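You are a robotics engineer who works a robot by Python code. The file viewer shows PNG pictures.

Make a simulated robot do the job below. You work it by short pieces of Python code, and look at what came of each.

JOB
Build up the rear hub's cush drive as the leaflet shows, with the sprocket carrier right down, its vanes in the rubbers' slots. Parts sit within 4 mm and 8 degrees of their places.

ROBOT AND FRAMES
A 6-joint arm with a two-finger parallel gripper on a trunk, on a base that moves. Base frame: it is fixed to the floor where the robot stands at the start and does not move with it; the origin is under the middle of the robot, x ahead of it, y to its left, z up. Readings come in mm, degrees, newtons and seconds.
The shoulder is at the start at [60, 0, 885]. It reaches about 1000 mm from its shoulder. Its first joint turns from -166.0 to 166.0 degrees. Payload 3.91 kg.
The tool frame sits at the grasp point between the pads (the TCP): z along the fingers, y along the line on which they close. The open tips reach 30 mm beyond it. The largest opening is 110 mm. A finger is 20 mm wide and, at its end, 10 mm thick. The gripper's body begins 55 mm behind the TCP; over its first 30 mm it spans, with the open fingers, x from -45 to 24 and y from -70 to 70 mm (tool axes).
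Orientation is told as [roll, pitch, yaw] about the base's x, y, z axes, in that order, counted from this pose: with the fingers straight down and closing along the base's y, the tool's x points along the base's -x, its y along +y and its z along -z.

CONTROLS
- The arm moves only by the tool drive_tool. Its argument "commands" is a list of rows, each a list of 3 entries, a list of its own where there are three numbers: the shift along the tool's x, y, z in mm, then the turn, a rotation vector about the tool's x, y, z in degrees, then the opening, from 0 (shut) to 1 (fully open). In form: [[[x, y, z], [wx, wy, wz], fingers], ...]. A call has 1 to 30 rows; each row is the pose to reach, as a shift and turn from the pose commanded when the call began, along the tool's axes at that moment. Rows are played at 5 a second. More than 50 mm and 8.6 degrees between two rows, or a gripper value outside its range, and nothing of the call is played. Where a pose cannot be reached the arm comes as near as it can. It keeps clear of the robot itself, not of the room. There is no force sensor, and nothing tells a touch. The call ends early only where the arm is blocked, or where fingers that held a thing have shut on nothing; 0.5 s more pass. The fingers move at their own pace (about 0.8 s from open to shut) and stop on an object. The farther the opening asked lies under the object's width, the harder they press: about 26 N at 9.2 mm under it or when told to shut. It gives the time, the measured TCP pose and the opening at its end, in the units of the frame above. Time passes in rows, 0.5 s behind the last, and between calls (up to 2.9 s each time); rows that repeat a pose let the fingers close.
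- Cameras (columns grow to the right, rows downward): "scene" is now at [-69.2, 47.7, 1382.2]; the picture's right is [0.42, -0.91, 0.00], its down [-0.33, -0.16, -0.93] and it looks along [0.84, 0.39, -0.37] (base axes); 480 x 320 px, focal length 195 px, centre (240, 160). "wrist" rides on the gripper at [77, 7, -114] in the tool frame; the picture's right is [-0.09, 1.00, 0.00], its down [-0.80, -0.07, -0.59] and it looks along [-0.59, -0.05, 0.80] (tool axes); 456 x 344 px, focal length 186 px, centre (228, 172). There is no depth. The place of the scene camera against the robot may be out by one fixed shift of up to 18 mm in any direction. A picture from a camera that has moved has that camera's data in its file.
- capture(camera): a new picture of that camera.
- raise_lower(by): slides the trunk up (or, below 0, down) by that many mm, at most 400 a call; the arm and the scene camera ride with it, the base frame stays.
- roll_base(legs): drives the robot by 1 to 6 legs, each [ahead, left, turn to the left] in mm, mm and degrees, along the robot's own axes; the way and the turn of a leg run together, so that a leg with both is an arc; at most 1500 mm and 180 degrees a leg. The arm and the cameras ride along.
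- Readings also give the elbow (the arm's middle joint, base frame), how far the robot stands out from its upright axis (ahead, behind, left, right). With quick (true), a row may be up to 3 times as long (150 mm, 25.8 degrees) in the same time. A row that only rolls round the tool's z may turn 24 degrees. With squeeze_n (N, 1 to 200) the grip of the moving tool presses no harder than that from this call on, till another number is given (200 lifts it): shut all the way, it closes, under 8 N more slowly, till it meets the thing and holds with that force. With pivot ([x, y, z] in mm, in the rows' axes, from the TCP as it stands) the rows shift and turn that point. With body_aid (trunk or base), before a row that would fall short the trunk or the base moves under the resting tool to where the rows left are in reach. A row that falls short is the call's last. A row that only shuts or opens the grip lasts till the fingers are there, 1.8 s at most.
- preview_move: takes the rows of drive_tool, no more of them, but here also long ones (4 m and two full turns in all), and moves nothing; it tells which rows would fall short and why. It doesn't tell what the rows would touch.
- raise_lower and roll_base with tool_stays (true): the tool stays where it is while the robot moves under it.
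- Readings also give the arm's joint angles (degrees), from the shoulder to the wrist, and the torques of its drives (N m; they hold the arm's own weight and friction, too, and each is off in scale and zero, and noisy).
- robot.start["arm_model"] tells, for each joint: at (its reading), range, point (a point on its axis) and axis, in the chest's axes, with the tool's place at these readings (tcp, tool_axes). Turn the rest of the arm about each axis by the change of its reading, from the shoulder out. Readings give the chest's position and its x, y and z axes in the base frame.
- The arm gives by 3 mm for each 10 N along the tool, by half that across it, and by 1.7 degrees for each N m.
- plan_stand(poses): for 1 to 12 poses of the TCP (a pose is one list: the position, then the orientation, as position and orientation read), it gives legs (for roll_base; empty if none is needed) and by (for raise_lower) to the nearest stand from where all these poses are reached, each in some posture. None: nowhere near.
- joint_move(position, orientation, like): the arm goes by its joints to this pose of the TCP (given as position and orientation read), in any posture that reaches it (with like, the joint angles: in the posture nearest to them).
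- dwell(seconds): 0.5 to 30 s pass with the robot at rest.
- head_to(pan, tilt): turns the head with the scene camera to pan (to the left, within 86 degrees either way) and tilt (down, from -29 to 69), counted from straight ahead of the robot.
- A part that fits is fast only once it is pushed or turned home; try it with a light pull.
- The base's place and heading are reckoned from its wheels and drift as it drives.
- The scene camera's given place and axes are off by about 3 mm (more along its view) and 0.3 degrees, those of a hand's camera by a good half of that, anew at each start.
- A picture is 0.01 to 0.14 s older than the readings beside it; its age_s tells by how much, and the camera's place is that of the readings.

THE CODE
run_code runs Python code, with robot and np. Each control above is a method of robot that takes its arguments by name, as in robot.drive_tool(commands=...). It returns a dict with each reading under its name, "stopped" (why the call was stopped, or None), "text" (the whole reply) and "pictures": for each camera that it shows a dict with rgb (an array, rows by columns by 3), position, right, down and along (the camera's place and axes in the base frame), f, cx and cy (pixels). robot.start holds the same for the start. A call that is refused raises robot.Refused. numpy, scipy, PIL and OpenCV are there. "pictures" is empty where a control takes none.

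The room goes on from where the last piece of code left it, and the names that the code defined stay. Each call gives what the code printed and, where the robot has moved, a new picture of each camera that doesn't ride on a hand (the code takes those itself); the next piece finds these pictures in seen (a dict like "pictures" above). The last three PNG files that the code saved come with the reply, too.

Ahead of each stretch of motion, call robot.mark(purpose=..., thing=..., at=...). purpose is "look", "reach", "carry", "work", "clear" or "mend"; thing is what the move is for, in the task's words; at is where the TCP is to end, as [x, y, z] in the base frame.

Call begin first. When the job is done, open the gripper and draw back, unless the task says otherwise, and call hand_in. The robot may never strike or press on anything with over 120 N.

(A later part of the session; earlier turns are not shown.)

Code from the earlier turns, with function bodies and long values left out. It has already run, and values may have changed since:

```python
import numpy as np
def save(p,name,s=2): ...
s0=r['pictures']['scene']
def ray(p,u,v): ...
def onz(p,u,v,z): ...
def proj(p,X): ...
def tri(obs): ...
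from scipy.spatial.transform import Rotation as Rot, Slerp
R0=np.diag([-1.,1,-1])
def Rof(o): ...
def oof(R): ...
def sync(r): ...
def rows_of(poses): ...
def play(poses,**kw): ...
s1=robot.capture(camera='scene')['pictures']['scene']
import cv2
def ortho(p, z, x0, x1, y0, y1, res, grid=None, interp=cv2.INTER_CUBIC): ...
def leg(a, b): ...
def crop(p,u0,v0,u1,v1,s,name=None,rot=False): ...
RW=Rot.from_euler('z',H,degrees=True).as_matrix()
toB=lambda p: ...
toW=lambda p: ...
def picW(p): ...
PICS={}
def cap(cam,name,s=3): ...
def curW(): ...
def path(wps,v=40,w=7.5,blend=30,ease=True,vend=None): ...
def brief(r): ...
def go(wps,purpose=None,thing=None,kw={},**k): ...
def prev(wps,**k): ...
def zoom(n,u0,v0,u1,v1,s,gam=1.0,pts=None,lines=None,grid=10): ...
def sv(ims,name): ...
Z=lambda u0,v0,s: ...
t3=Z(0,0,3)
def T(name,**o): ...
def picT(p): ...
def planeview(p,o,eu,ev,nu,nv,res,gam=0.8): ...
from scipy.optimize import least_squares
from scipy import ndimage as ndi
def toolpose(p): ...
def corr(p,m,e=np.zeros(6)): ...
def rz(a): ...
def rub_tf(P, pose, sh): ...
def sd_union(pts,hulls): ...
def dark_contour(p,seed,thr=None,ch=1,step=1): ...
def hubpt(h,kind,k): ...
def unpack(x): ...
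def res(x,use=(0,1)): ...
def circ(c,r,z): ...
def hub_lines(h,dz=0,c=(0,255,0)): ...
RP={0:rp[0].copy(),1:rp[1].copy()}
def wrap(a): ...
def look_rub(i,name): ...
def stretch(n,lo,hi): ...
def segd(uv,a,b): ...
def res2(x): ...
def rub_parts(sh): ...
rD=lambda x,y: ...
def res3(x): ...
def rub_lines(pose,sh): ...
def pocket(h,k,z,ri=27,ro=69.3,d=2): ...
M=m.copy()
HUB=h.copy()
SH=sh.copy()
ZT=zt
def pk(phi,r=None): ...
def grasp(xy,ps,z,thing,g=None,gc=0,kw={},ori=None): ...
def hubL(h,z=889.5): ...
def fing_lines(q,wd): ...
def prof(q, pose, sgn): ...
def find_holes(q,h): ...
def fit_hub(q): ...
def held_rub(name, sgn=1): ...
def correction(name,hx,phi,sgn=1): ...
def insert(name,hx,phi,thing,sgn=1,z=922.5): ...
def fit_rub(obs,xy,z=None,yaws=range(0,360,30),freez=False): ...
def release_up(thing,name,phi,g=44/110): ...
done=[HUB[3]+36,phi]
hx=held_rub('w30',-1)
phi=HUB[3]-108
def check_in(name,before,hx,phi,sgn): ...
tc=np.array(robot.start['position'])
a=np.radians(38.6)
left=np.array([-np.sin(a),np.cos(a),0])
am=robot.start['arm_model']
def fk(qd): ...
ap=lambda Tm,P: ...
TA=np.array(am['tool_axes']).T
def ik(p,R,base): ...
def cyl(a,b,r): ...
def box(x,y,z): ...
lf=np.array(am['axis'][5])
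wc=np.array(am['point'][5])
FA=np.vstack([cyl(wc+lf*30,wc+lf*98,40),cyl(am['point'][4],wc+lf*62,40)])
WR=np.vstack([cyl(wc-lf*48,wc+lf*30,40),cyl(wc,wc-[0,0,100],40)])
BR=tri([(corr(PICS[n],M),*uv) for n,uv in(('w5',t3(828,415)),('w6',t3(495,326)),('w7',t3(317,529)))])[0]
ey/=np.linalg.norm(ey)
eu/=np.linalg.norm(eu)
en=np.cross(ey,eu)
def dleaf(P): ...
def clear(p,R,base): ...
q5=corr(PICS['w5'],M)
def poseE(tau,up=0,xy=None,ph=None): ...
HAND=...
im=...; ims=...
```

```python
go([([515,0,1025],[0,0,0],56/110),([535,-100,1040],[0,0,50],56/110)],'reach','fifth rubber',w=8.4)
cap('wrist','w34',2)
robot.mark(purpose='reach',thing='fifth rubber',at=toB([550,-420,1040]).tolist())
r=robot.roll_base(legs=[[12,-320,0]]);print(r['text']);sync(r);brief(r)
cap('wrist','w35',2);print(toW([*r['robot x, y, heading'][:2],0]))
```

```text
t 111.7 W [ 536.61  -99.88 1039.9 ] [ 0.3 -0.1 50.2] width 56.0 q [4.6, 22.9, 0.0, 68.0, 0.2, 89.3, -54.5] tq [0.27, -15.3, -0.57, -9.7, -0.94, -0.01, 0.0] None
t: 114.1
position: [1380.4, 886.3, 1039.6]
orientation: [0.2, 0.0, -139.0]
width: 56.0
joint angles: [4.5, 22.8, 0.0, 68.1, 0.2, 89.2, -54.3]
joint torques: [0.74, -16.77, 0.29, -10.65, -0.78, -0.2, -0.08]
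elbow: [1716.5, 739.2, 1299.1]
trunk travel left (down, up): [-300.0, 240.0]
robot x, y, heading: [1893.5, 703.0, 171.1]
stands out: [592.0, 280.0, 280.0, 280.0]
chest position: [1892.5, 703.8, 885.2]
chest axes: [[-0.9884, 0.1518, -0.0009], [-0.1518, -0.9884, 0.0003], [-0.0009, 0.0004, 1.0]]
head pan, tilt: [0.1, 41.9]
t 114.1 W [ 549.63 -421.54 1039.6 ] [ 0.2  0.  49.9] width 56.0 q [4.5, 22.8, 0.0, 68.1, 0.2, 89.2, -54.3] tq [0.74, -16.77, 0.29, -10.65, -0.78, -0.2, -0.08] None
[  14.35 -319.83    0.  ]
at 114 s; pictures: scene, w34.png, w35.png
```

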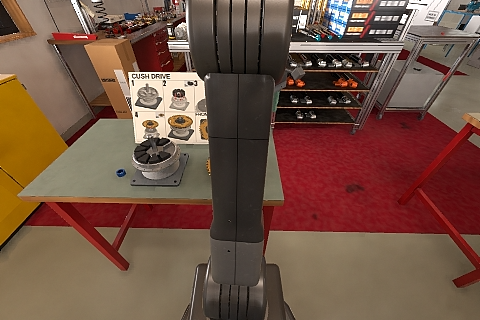

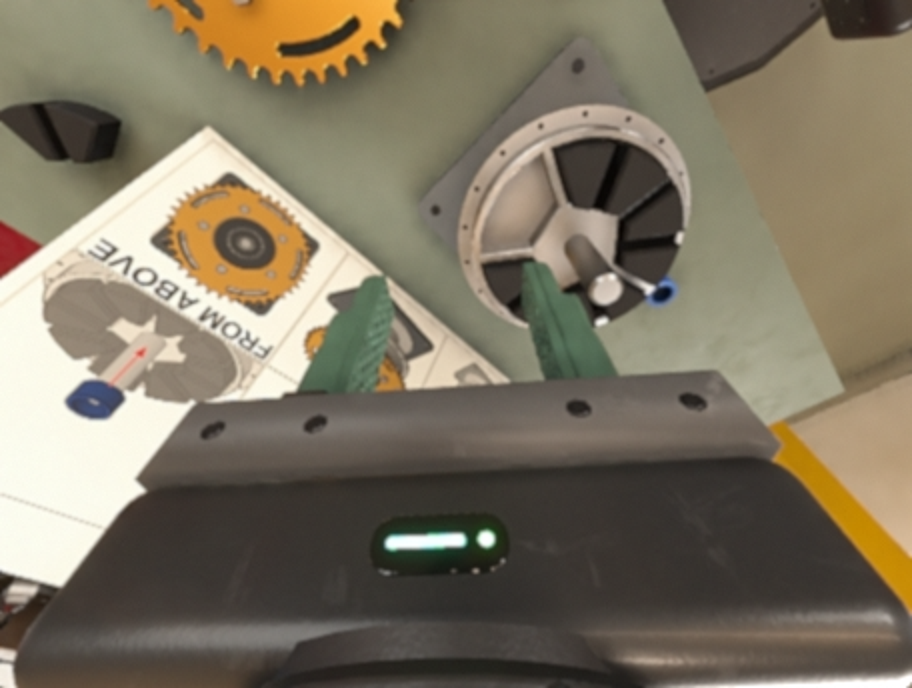

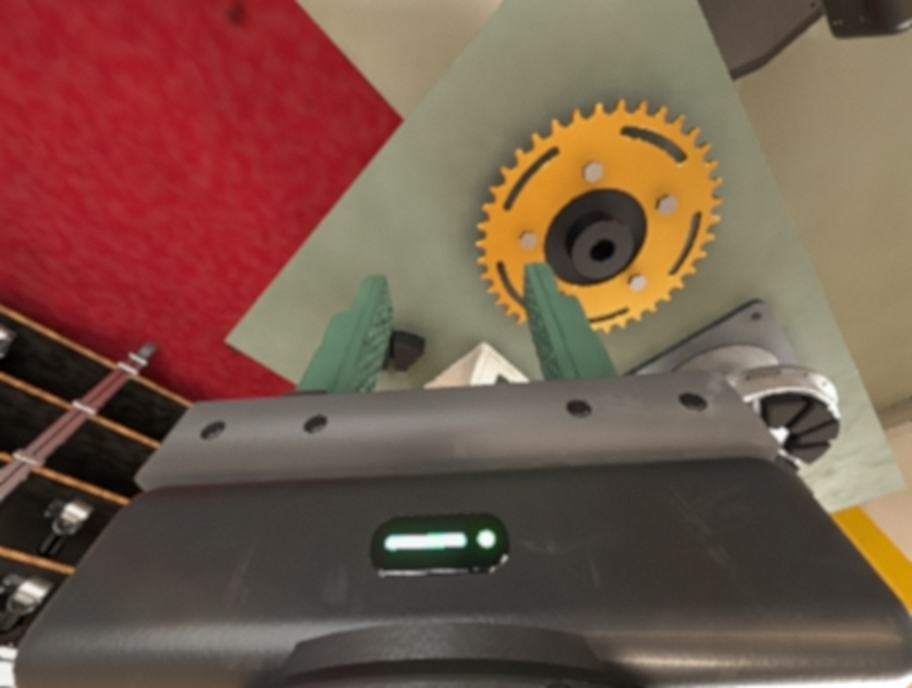

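```python
t2=Z(0,0,2);q34=corr(PICS['w34'],M);q35=corr(PICS['w35'],M)
print('leaf corner',onz(q34,*t2(208,126),807),onz(q35,*t2(484,342),807),BR)
print('plate',onz(q34,*t2(577.5,65.5),809),onz(q35,*t2(756,316),809),hubpt(HUB,'plate',0))
ct=tri([(corr(PICS[n],M),*uv) for n,uv in(('w5',t3(741,282)),('w6',t3(299,174)),('w7',t3(99,378)),('w31',(143/7,110+631/7)))]);print('carrier',ct,onz(q35,*t2(601.5,249),ct[0][2]))
for uv in(t2(0,303),t2(0,571),t2(60,586)):
    o,d=ray(q34,*uv);print(o+d*((BR-o)@en)/(d@en))
c=dark_contour(q34,(40,65),thr=60);fit_rub([(q34,c[c[:,0]>3])],RP[4][:2],yaws=[RP[4][2]])
sv(planeview(q34,BR+ey*150+eu*290,-ey,-eu,750,750,0.2,1.0),'a.png')
base=(14,-320)
pE,RE=poseE(18,38)
wps=[([700,-400,950],[0,-14,112],58/110),(pE+[2,-6,25],RE,58/110,25),(pE,RE,58/110,14)]
for p_,R_,_ in path(wps,w=8.4): print(toW(p_).round(),clear(toW(p_),RW.T@R_,base))
prev(wps)
```

```text
leaf corner [ 648.13 -266.21  807.  ] [ 650.33 -271.98  807.  ] [ 647.77 -266.64  807.17]
plate [417.24 -91.78 809.  ] [416.94 -87.95 809.  ] [417.54 -92.   808.95]
carrier (array([ 494.24, -298.92,  855.44]), [array([-0. ,  0.1]), array([0.4, 0.5]), array([0.4, 0.8]), array([-1.2, -1.4])]) [ 494.29 -301.8   855.44]
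[ 725.27 -253.57  976.46]
[ 770.18 -170.54 1071.26]
[ 770.59 -146.03 1071.1 ]
rubber [ 726.64 -339.79  221.34] rms 0.27
[ 556. -421. 1036.] [231, 232, 203, 0, 67]
[ 573. -418. 1025.] [214, 216, 182, 0, 65]
[ 593. -415. 1014.] [194, 199, 159, 0, 62]
[ 613. -412. 1002.] [173, 182, 138, 0, 59]
[ 633. -410.  990.] [154, 166, 119, 0, 55]
[ 653. -407.  978.] [135, 150, 103, 0, 51]
[ 673. -404.  966.] [116, 137, 90, 0, 47]
[ 692. -400.  954.] [100, 126, 79, 0, 42]
[ 708. -390.  941.] [79, 111, 65, 0, 38]
[ 721. -375.  926.] [56, 93, 52, 0, 34]
[ 733. -360.  911.] [36, 78, 46, 0, 30]
[ 738. -352.  897.] [27, 70, 45, 0, 29]
[ 737. -349.  885.] [24, 68, 45, 0, 31]
[ 737. -348.  881.] [23, 68, 46, 0, 32]
every row is in reach
at 114 s; pictures: scene, a.png
```

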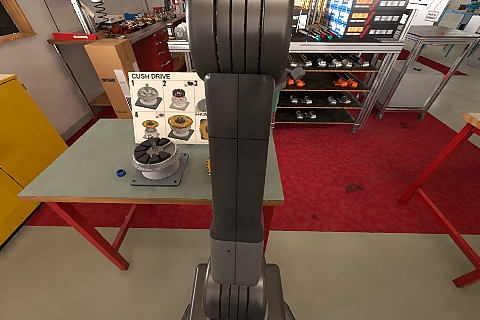

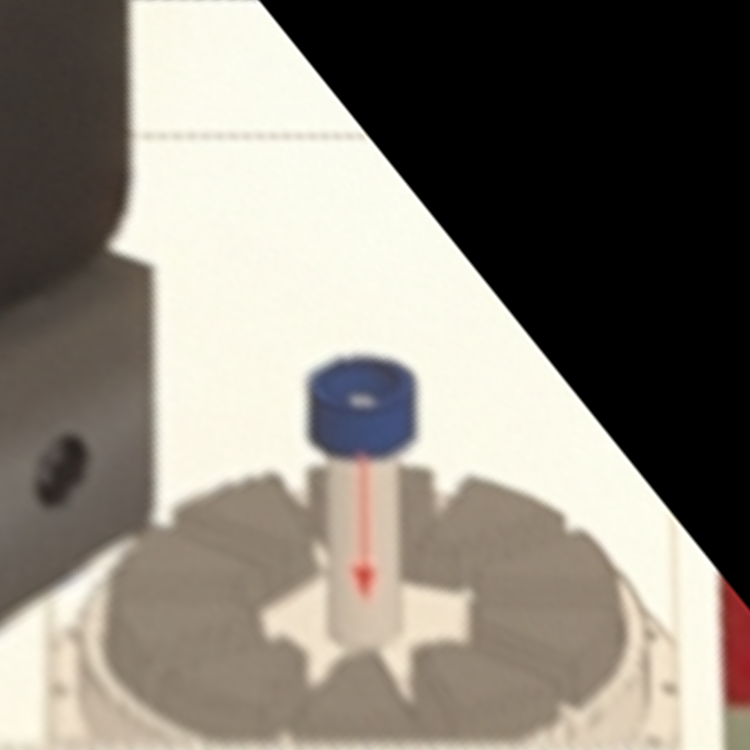

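```python
RP[4]=np.array([729.5,-344.5,220.7]);pE,RE=poseE(18,38)
go([([700,-400,950],[0,-14,112],58/110),(pE+[2,-6,25],RE,58/110,25),(pE,RE,58/110,14)],'reach','fifth rubber',w=8.4)
x=look_rub(4,'w36');cap('scene','s36')
```

```text
t 117.3 W [ 734.2  -350.73  881.7 ] [  0.  -18.2 130.5] width 59.0 q [1.5, 58.9, 0.0, 32.1, 13.7, 100.9, -130.7] tq [0.78, -28.53, 0.16, -10.68, -0.51, 0.14, -0.22] None
rubber [ 730.07 -342.72  220.72] rms 2.1
rubber [ 731.42 -344.16  221.2   802.77] rms 1.85
was [ 729.5 -344.5  220.7] tcp [ 736.85 -349.12  881.77] [  0.1  -18.34 130.59]
at 117 s; pictures: scene, w36.png, a.png, s36.png
```

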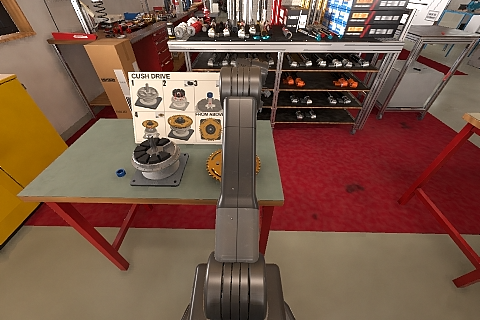

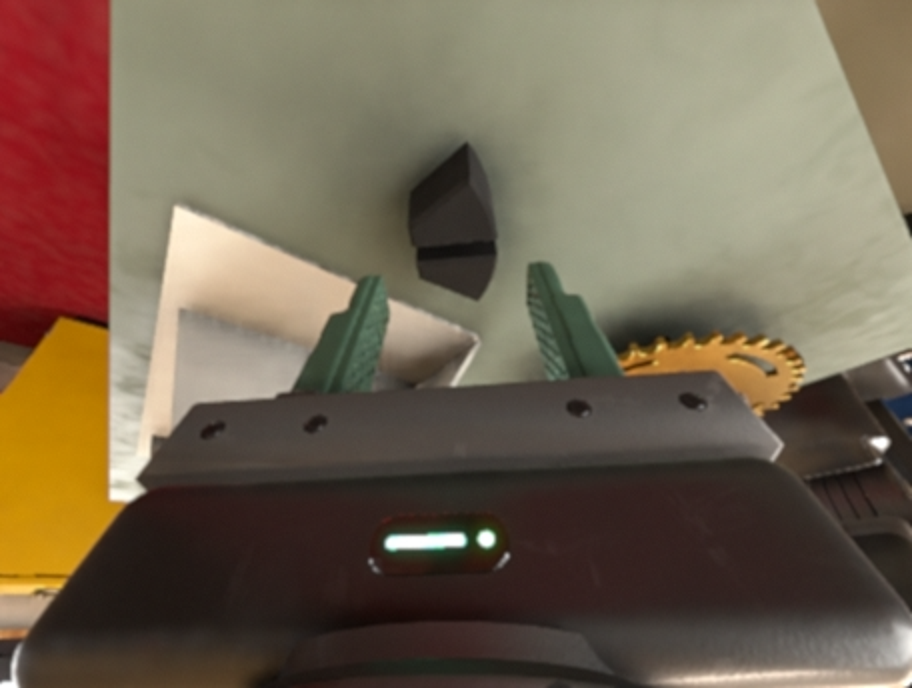

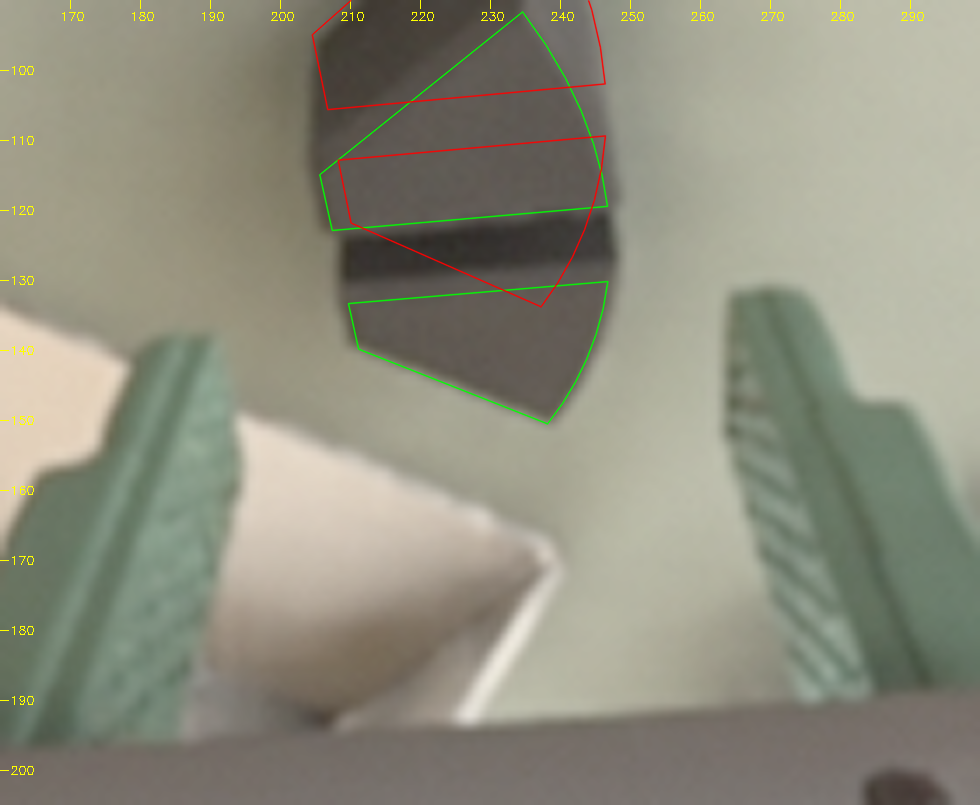

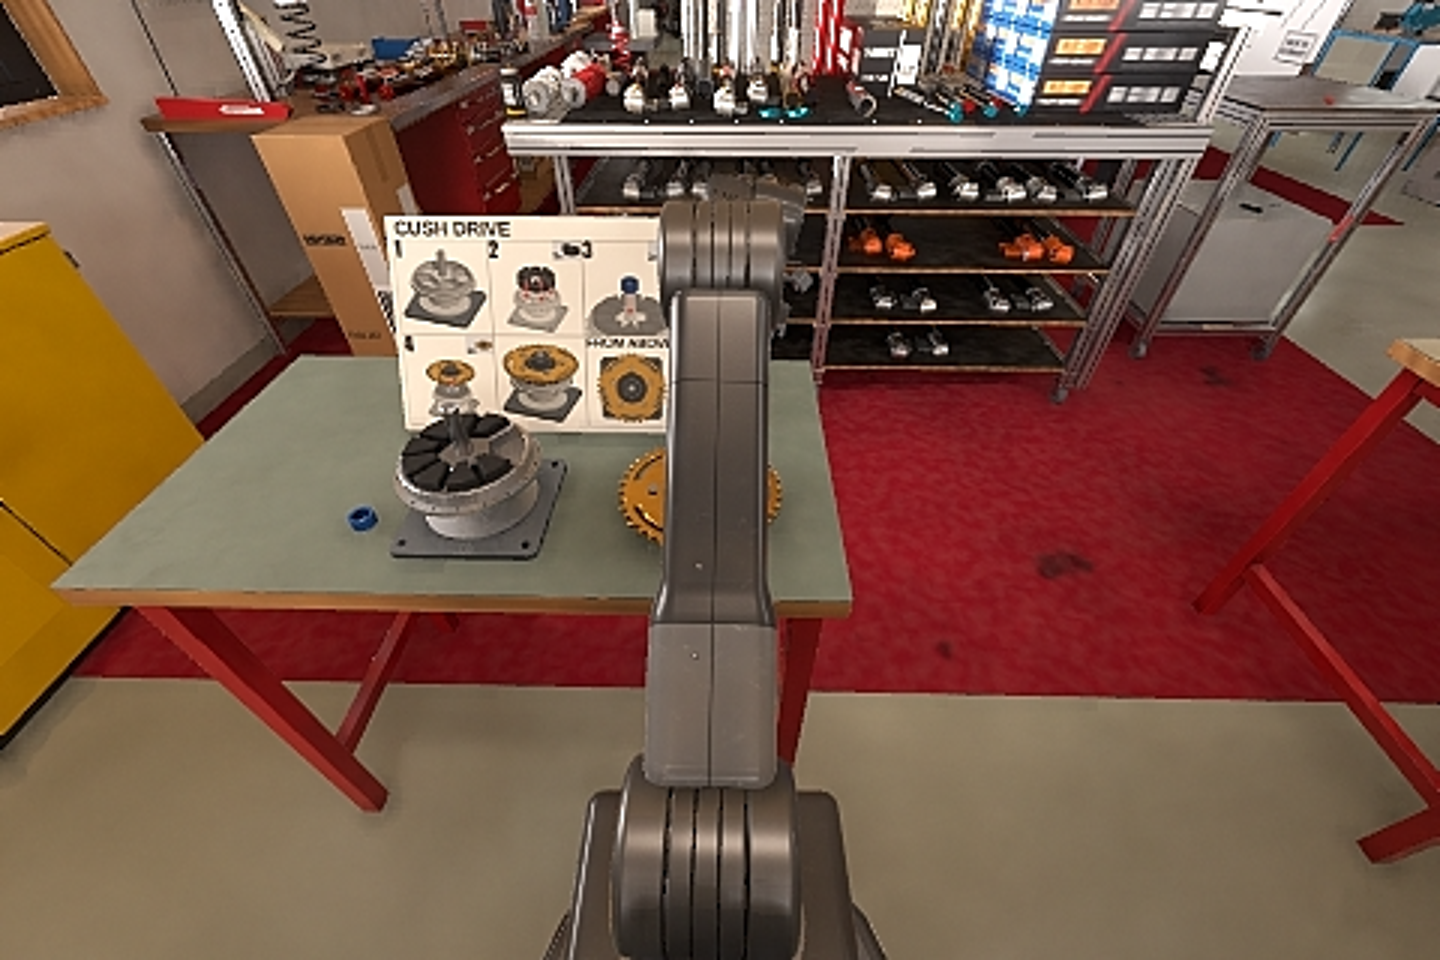

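```python
q=corr(PICS['w36'],M);c=dark_contour(q,(228,108),thr=58)
RP[4]=fit_rub([(q,c)],RP[4][:2],yaws=[RP[4][2]]);fit_rub([(q,c)],RP[4][:2],yaws=[RP[4][2]],freez=True)
f=np.array([np.cos(np.radians(130.7)),np.sin(np.radians(130.7))])
pE,RE=poseE(18,0,RP[4][:2]+2.0*f);print(pE,clear(pE,RE,base))
r=grasp(pE[:2],0,pE[2],'fifth rubber',ori=RE)
cap('wrist','w37',2)
sv([zoom(stretch('w36',0,110),290,140,410,215,6),zoom(stretch('w37',0,110),300,150,430,225,6)],'b.png')
```

```text
rubber [ 729.46 -341.9   221.64] rms 2.36
rubber [ 728.69 -340.71  222.32  798.94] rms 2.16
[ 734.31 -347.31  842.53] [22, 70, 54, 0, 35]
t 119.8 W [ 733.16 -346.04  842.4 ] [ -0.1 -18.1 131.9] width 38.9 q [1.0, 60.2, 0.0, 35.9, 13.4, 96.0, -132.7] tq [1.32, -28.67, -0.27, -10.6, -0.61, 0.19, -0.14] None
at 120 s; pictures: scene, w37.png, b.png
```

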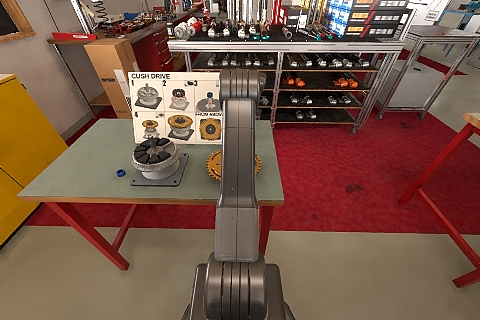

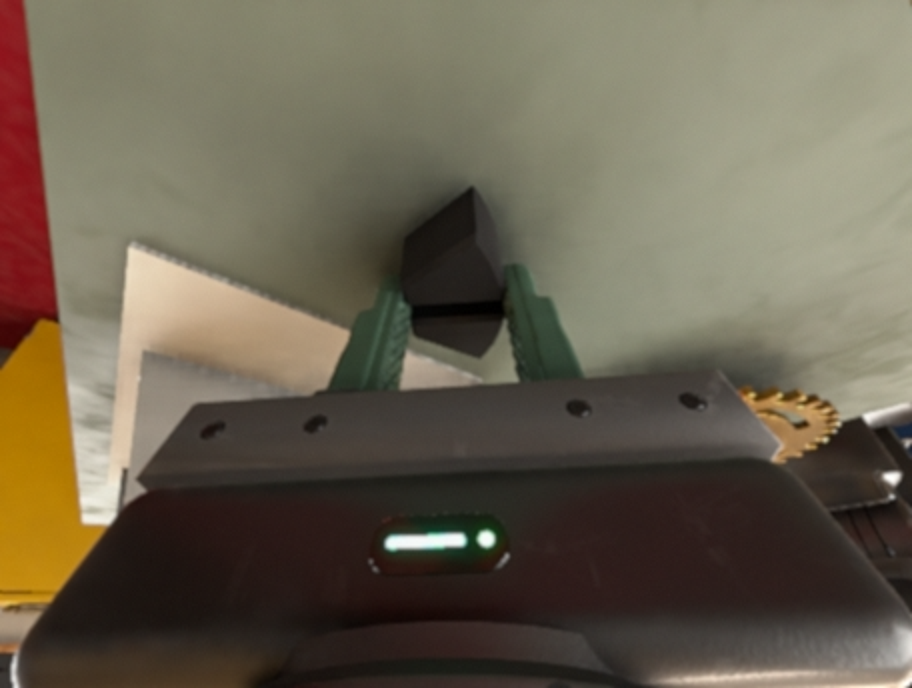

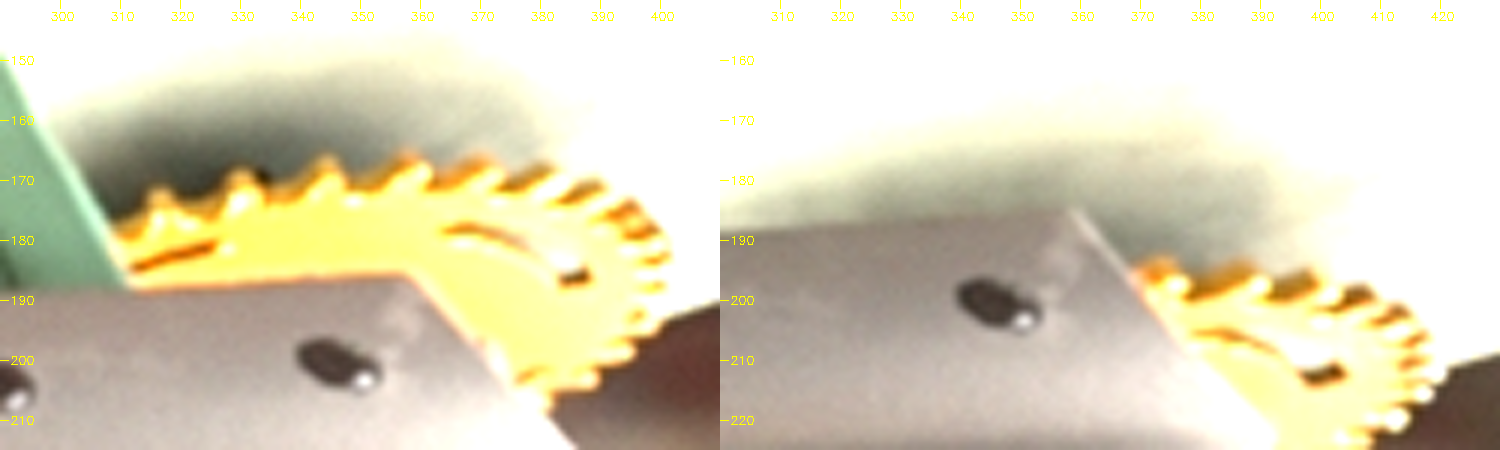

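```python
p0,Rr,_=curW()
r=go([(p0+[0,0,12],Rr,0,7),(p0+[-8,-4,36],Rr,0,16),(p0+[-32,-6,52],[0,-18,138],0,20)],'carry','fifth rubber')
cap('wrist','w38',2)
TILT=Rot.from_euler('y',18,degrees=True).as_matrix()
def edge_snap(q,uv,n,rng=2.5,ch=1):
    g=q['rgb'][...,ch].astype(float) if np.ndim(ch)==0 else q['rgb'].astype(float)@np.array(ch)
    ss=np.arange(-rng,rng+.01,0.1);Q=uv[:,None]-.5+n[:,None]*ss[None,:,None]
    D=ndi.gaussian_filter1d(ndi.map_coordinates(g,[Q[...,1],Q[...,0]],order=3),3,axis=1,order=1,mode='nearest')
    return uv+n*ss[D.argmax(1)][:,None],D.max(1)*10
def held_tilt(name,thr):
    q=corr(PICS[name],M);c=dark_contour(q,(225,135),thr=thr);c=c[(c[:,1]<128)|((c[:,1]>166)&(c[:,1]<186)&(c[:,0]<249)&(c[:,0]>209))]
    parts=rub_parts(SH)[0];t=q['tcp'];R=q['R']@R0@TILT
    def P_(P,x):return t+((rub_tf(P,[0,0,x[2]+90,0],SH))@Rot.from_euler('y',x[4],degrees=True).as_matrix().T+[x[0],x[1],x[3]])@R.T
    s=least_squares(lambda x:np.r_[(sd_union(c,[proj(q,P_(P,x)) for P in parts])+0.35)/0.4,(x[3]+41.5)/1,x[4]/2],[7,0,0,-42,0],loss='cauchy')
    print('held',s.x,'rms',(0.4*np.sqrt(np.mean(s.fun**2))).round(2))
    _,top,bot,_=rub_parts(SH)
    return s.x,zoom(q,180,80,275,195,7,0.6,lines=[(P_(np.vstack([P,P[:1]])*[1,g,1],s.x),(0,255,0)) for P in(top,bot) for g in(1,-1)])
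_,i1=held_tilt('w37',55);hx,i2=held_tilt('w38',70);sv([i1,i2],'a.png')
sv(zoom(stretch('w38',0,110),270,120,410,215,8),'b.png')
```

```text
t 121.5 W [ 702.22 -353.31  893.4 ] [ -0.2 -18.1 138.2] width 38.9 q [1.2, 53.9, 0.0, 40.0, 12.0, 99.5, -138.6] tq [1.41, -26.74, 0.76, -9.47, -0.68, 0.3, -0.11] None
held [  6.18   0.73  -1.1  -42.11  -0.25] rms 2.75
held [  6.21   0.82  -1.13 -41.41  -0.91] rms 0.09
at 122 s; pictures: scene, w38.png, a.png, b.png
```

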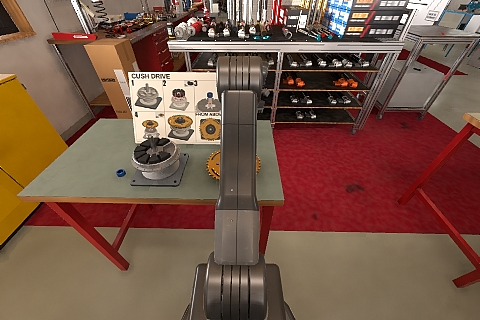

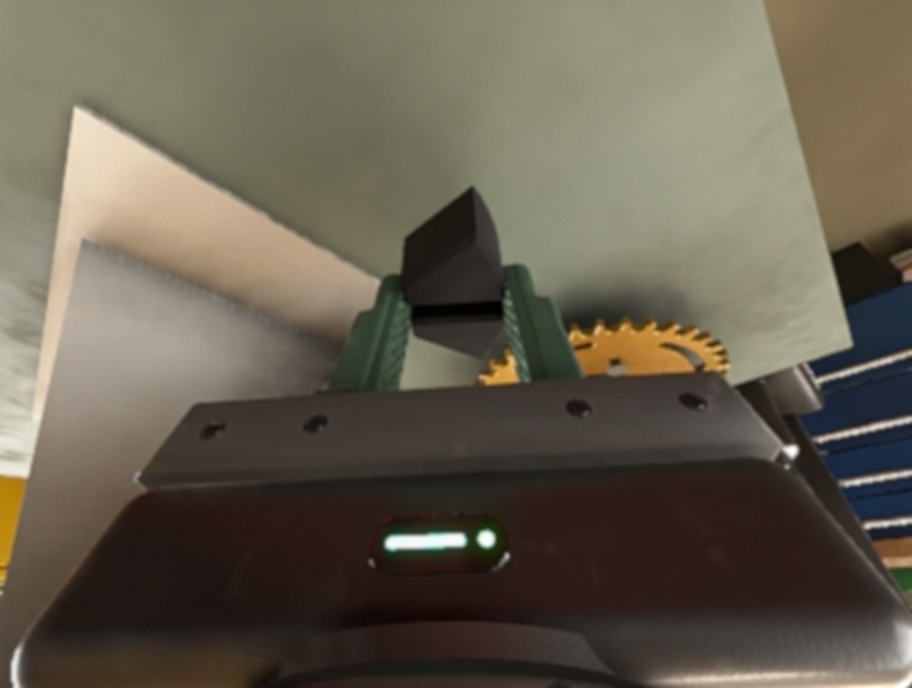

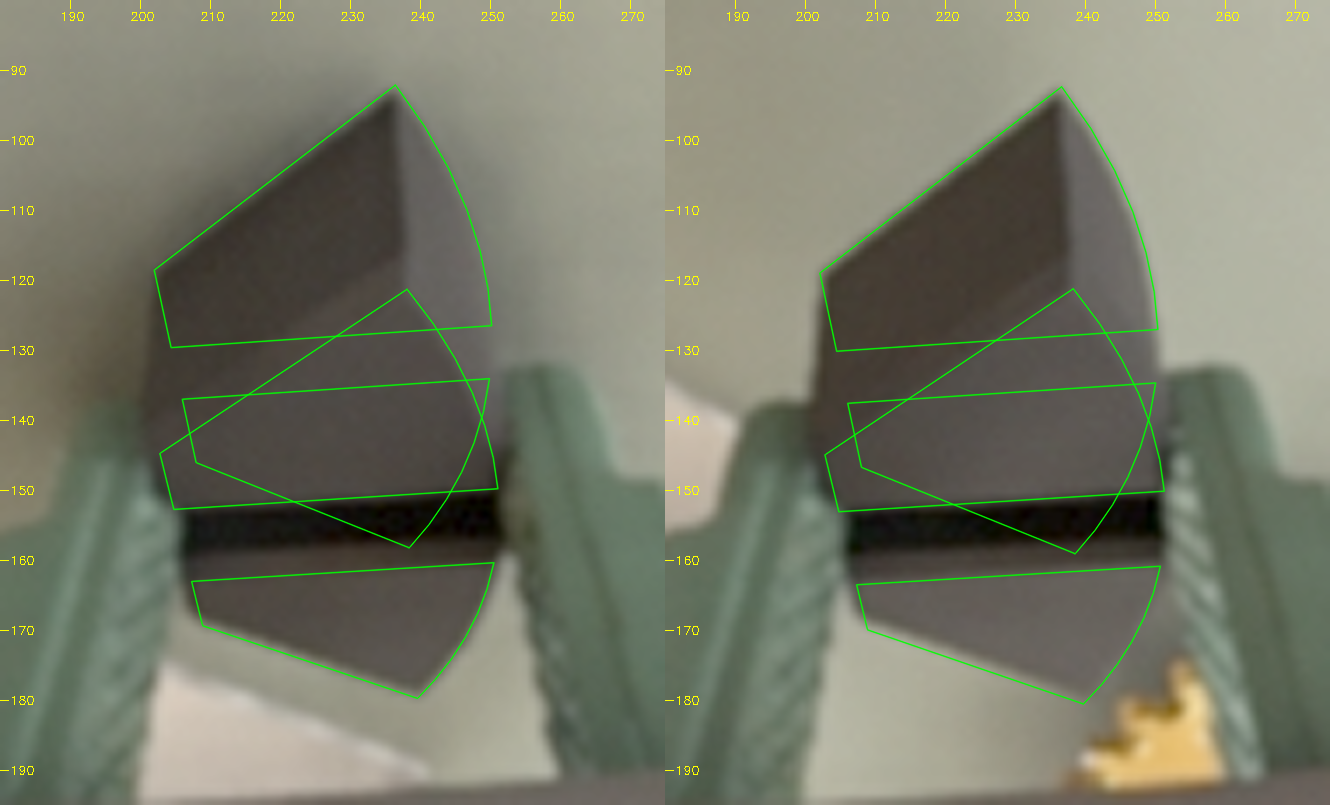

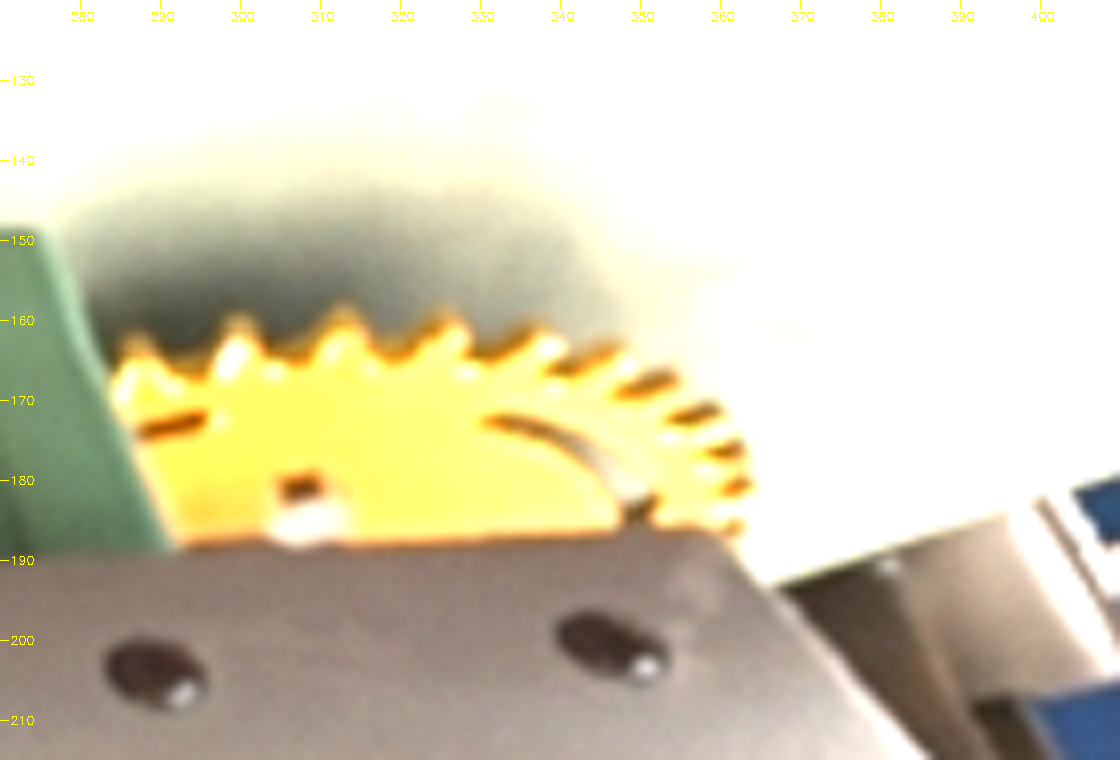

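```python
HUB[:2]+=[0,-2.5]
phi=HUB[3]+108;ps=phi-90-hx[2];t=pk(phi)-(rz(ps)@[hx[0],hx[1],0])[:2];oE=[0,-17.6,ps]
wps=[([595,-335,955],[0,-18,160],0,30),([525,-175,1012],[0,-18,184],0,32),([*t,1012],oE,0,28)]
print(np.min([clear(toW(p_),RW.T@R_,base) for p_,R_,_ in path(wps)],0),clear(np.array([*t,925]),Rof(oE),base));prev(wps+[([*t,925],oE,0)])
r=go(wps,'carry','fifth rubber')
cap('wrist','w39',2);q=corr(PICS['w39'],M);h_,dx=fit_hub(q)
sv(zoom(q,100,0,300,195,6,0.8,lines=hubL(h_)),'a.png')
```

```text
[23 67 12  0 41] [186, 142, 78, 0, 64]
every row is in reach
t 125.7 W [ 514.18  -63.92 1011.2 ] [  -0.2  -17.6 -162. ] width 38.9 q [-35.3, 34.7, 0.0, 55.7, 5.6, 106.2, -161.8] tq [0.94, -21.2, -0.17, -9.68, -0.72, 0.17, -0.17] None
hub d [ 0.57  1.09  0.22 -0.08] 6 rms 0.05
at 126 s; pictures: scene, w39.png, a.png
```

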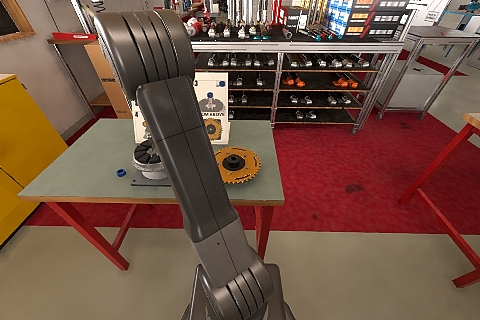

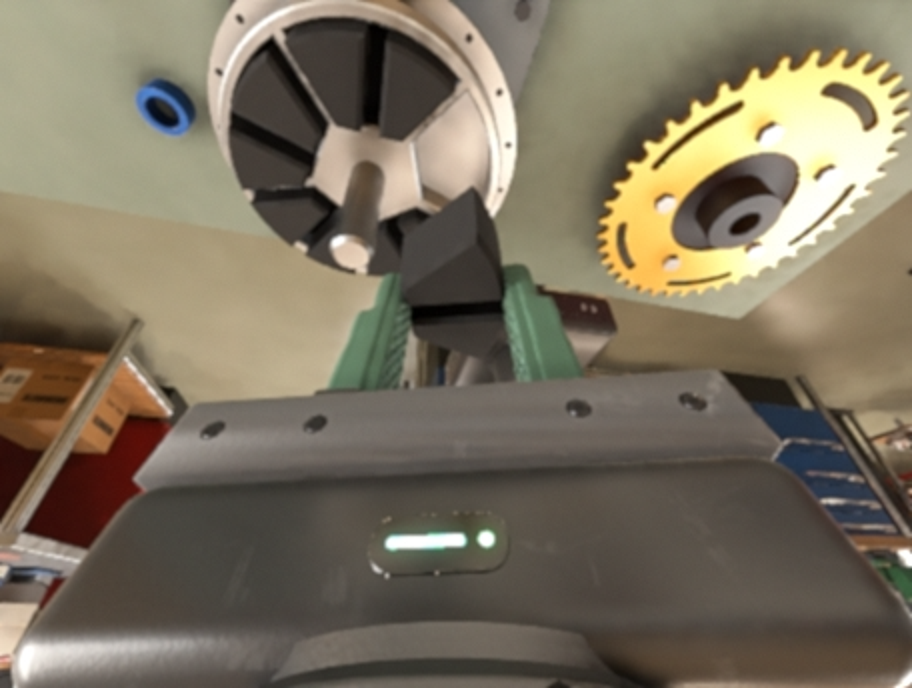

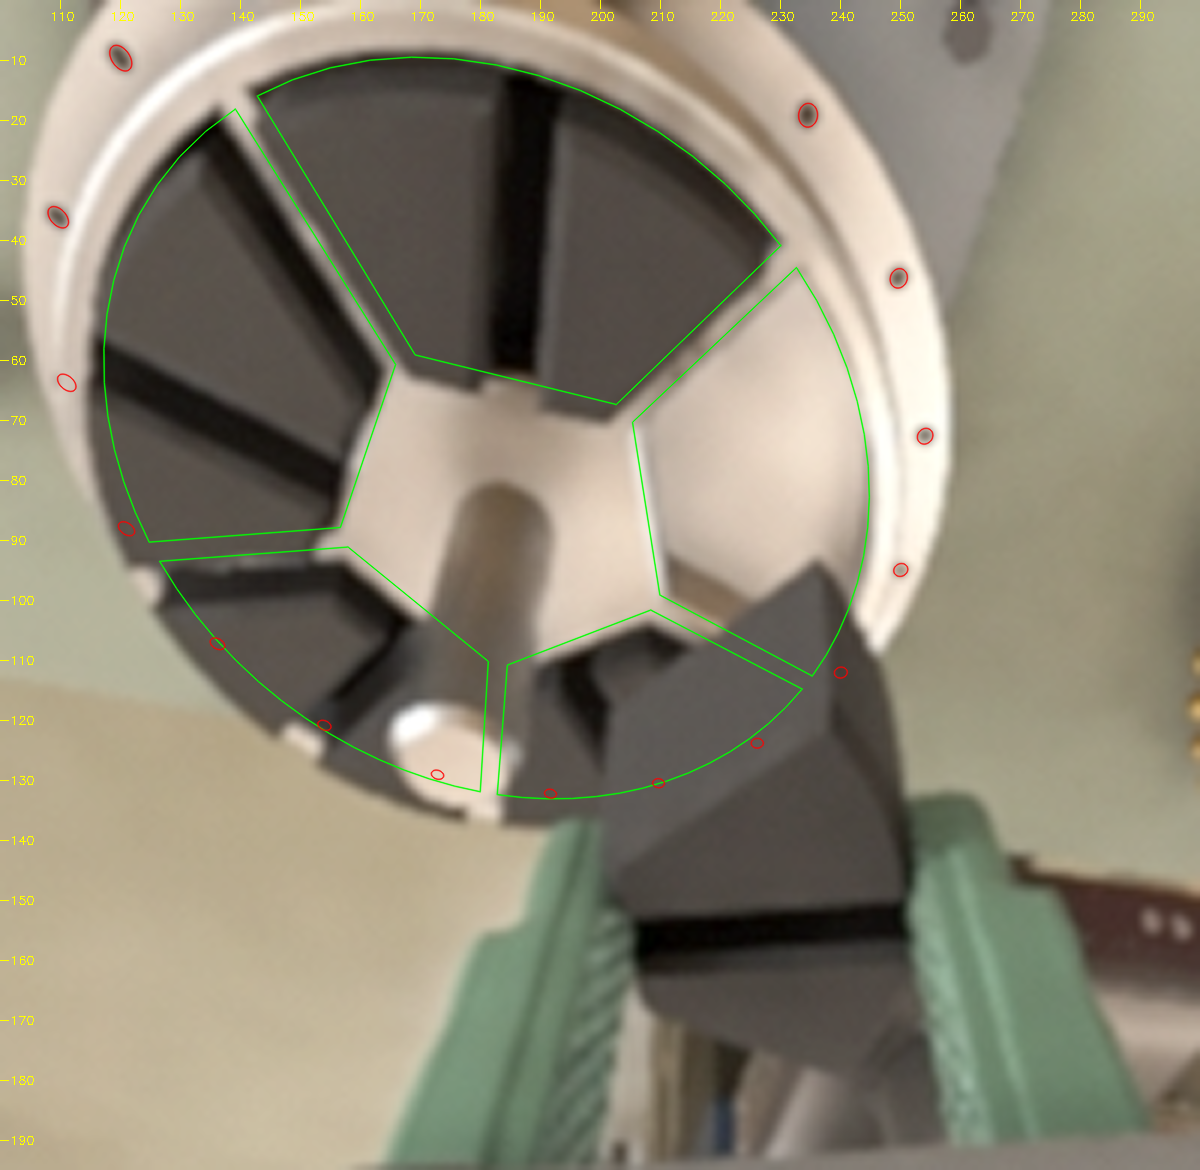

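```python
def correction(name,hx,phi,sgn=1):
    q=corr(PICS[name],M);h,dx=fit_hub(q);R=q['R']@R0@(TILT if len(hx)==5 else np.eye(3))
    cen=q['tcp']+R@np.array([hx[0],hx[1],hx[3]]);yaw=oof(q['R'])[2]+hx[2]-90*sgn
    tgt=pk(phi+dx[3])+dx[:2];d=tgt-cen[:2];dy=wrap(phi+dx[3]-yaw);print('corr',d,round(dy,2),'bottom over rim',round(cen[2]-h[2],1));return d,dy
d,dy=correction('w39',hx,phi,-1);p0,Rr,_=curW()
go([([*(p0[:2]+0.7*d),939],oof(Rr)+[0,0,0.7*dy],0,18)],'carry','fifth rubber')
cap('wrist','w40',2);correction('w40',hx,phi,-1)
sv([zoom('w38',180,80,275,195,7,0.6),zoom('w40',180,80,275,195,7,0.6)],'b.png')
```

```text
hub d [ 0.57  1.09  0.22 -0.08] 6 rms 0.05
corr [-0.19 -0.71] 0.0 bottom over rim 80.5
t 127.5 W [512.97 -64.62 938.3 ] [  -0.2  -17.6 -162. ] width 38.9 q [-35.2, 37.1, 0.0, 63.7, 5.4, 95.9, -162.8] tq [0.55, -21.41, 0.53, -9.74, -0.7, 0.36, -0.04] None
hub d [ 0.64  1.45 -0.47 -0.15] 8 rms 0.23
corr [-0.31  0.57] -0.05 bottom over rim 7.8
at 128 s; pictures: scene, w40.png, b.png
```

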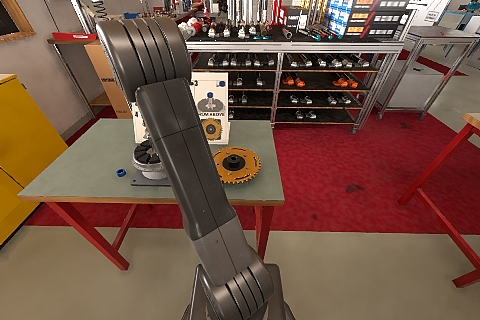

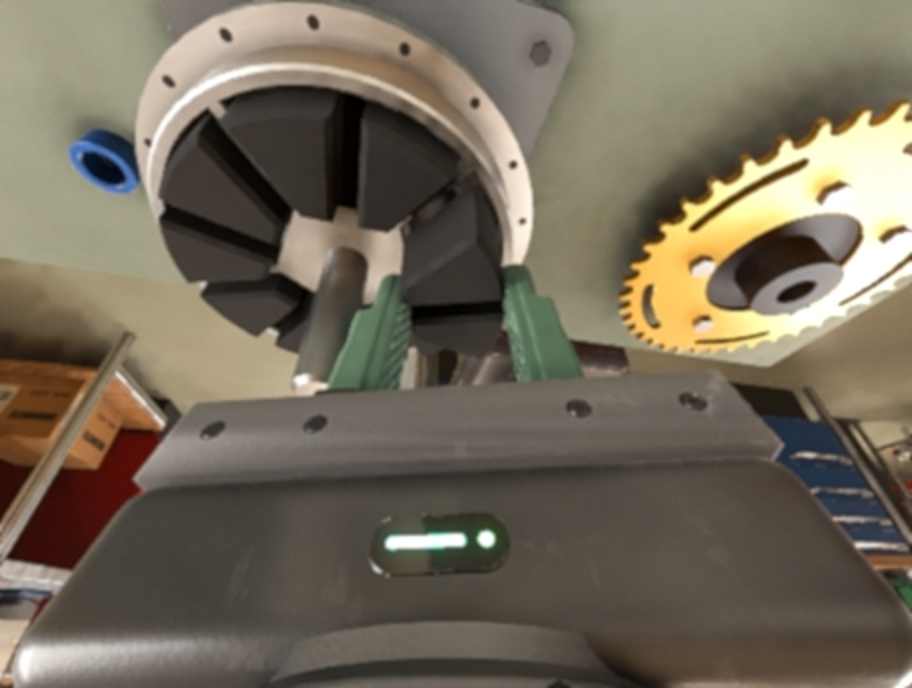

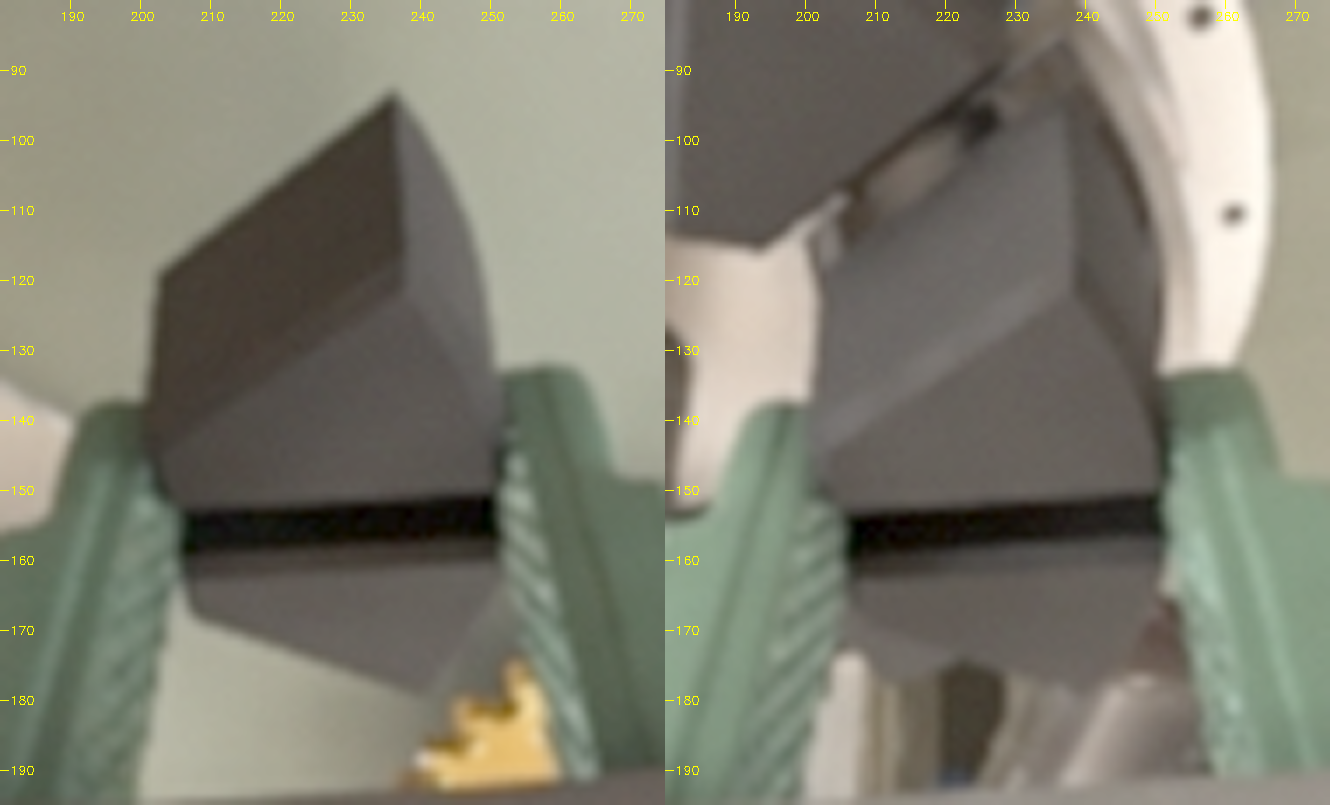

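```python
r=insert('w40',hx,phi,'fifth rubber',-1,z=925.6)
cap('wrist','w41',2);d,dy=correction('w41',hx,phi,-1);q=corr(PICS['w41'],M);h_,_=fit_hub(q)
sv([zoom('w40',180,80,275,195,7,0.6),zoom('w41',180,80,275,195,7,0.6)],'c.png')
assert np.linalg.norm(d)<2.0 and q['tcp'][2]+hx[3]-h_[2]<-4
done.append(phi);release_up('fifth rubber','w42',done)
q=corr(PICS['w42'],M);h_,dx=fit_hub(q)
sv(zoom(q,95,0,275,150,7,0.6,lines=sum([rub_lines([*(pk(f)+dx[:2]),f,h_[2]-18],SH)[:2] for f in done],[])),'b.png')
```

```text
hub d [ 0.64  1.45 -0.47 -0.15] 8 rms 0.23
corr [-0.31  0.57] -0.05 bottom over rim 7.8
t 128.9 W [512.34 -62.49 926.  ] [  -0.2  -17.6 -162. ] width 38.9 q [-35.3, 37.7, 0.0, 64.9, 5.4, 94.0, -162.9] tq [1.71, -21.04, 0.7, -9.26, -0.77, 0.11, -0.11] None
cmd [513.52 -64.45] 925.6
hub d [-0.4   1.89 -0.55 -0.16] 8 rms 0.34
corr [ 0.58 -0.05] -0.08 bottom over rim -5.6
hub d [-0.4   1.89 -0.55 -0.16] 8 rms 0.34
t 130.9 W [512.33 -64.41 998.6 ] [  -0.1  -17.6 -162. ] width 44.0 q [-35.4, 34.9, 0.0, 57.3, 5.6, 104.4, -161.8] tq [0.85, -19.77, -0.25, -10.67, -0.8, 0.35, -0.02] None
hub d [ 0.56  1.35 -1.02 -0.07] 6 rms 0.09
hub d [ 0.56  1.35 -1.02 -0.07] 6 rms 0.09
at 131 s; pictures: scene, c.png, w42.png, b.png
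```

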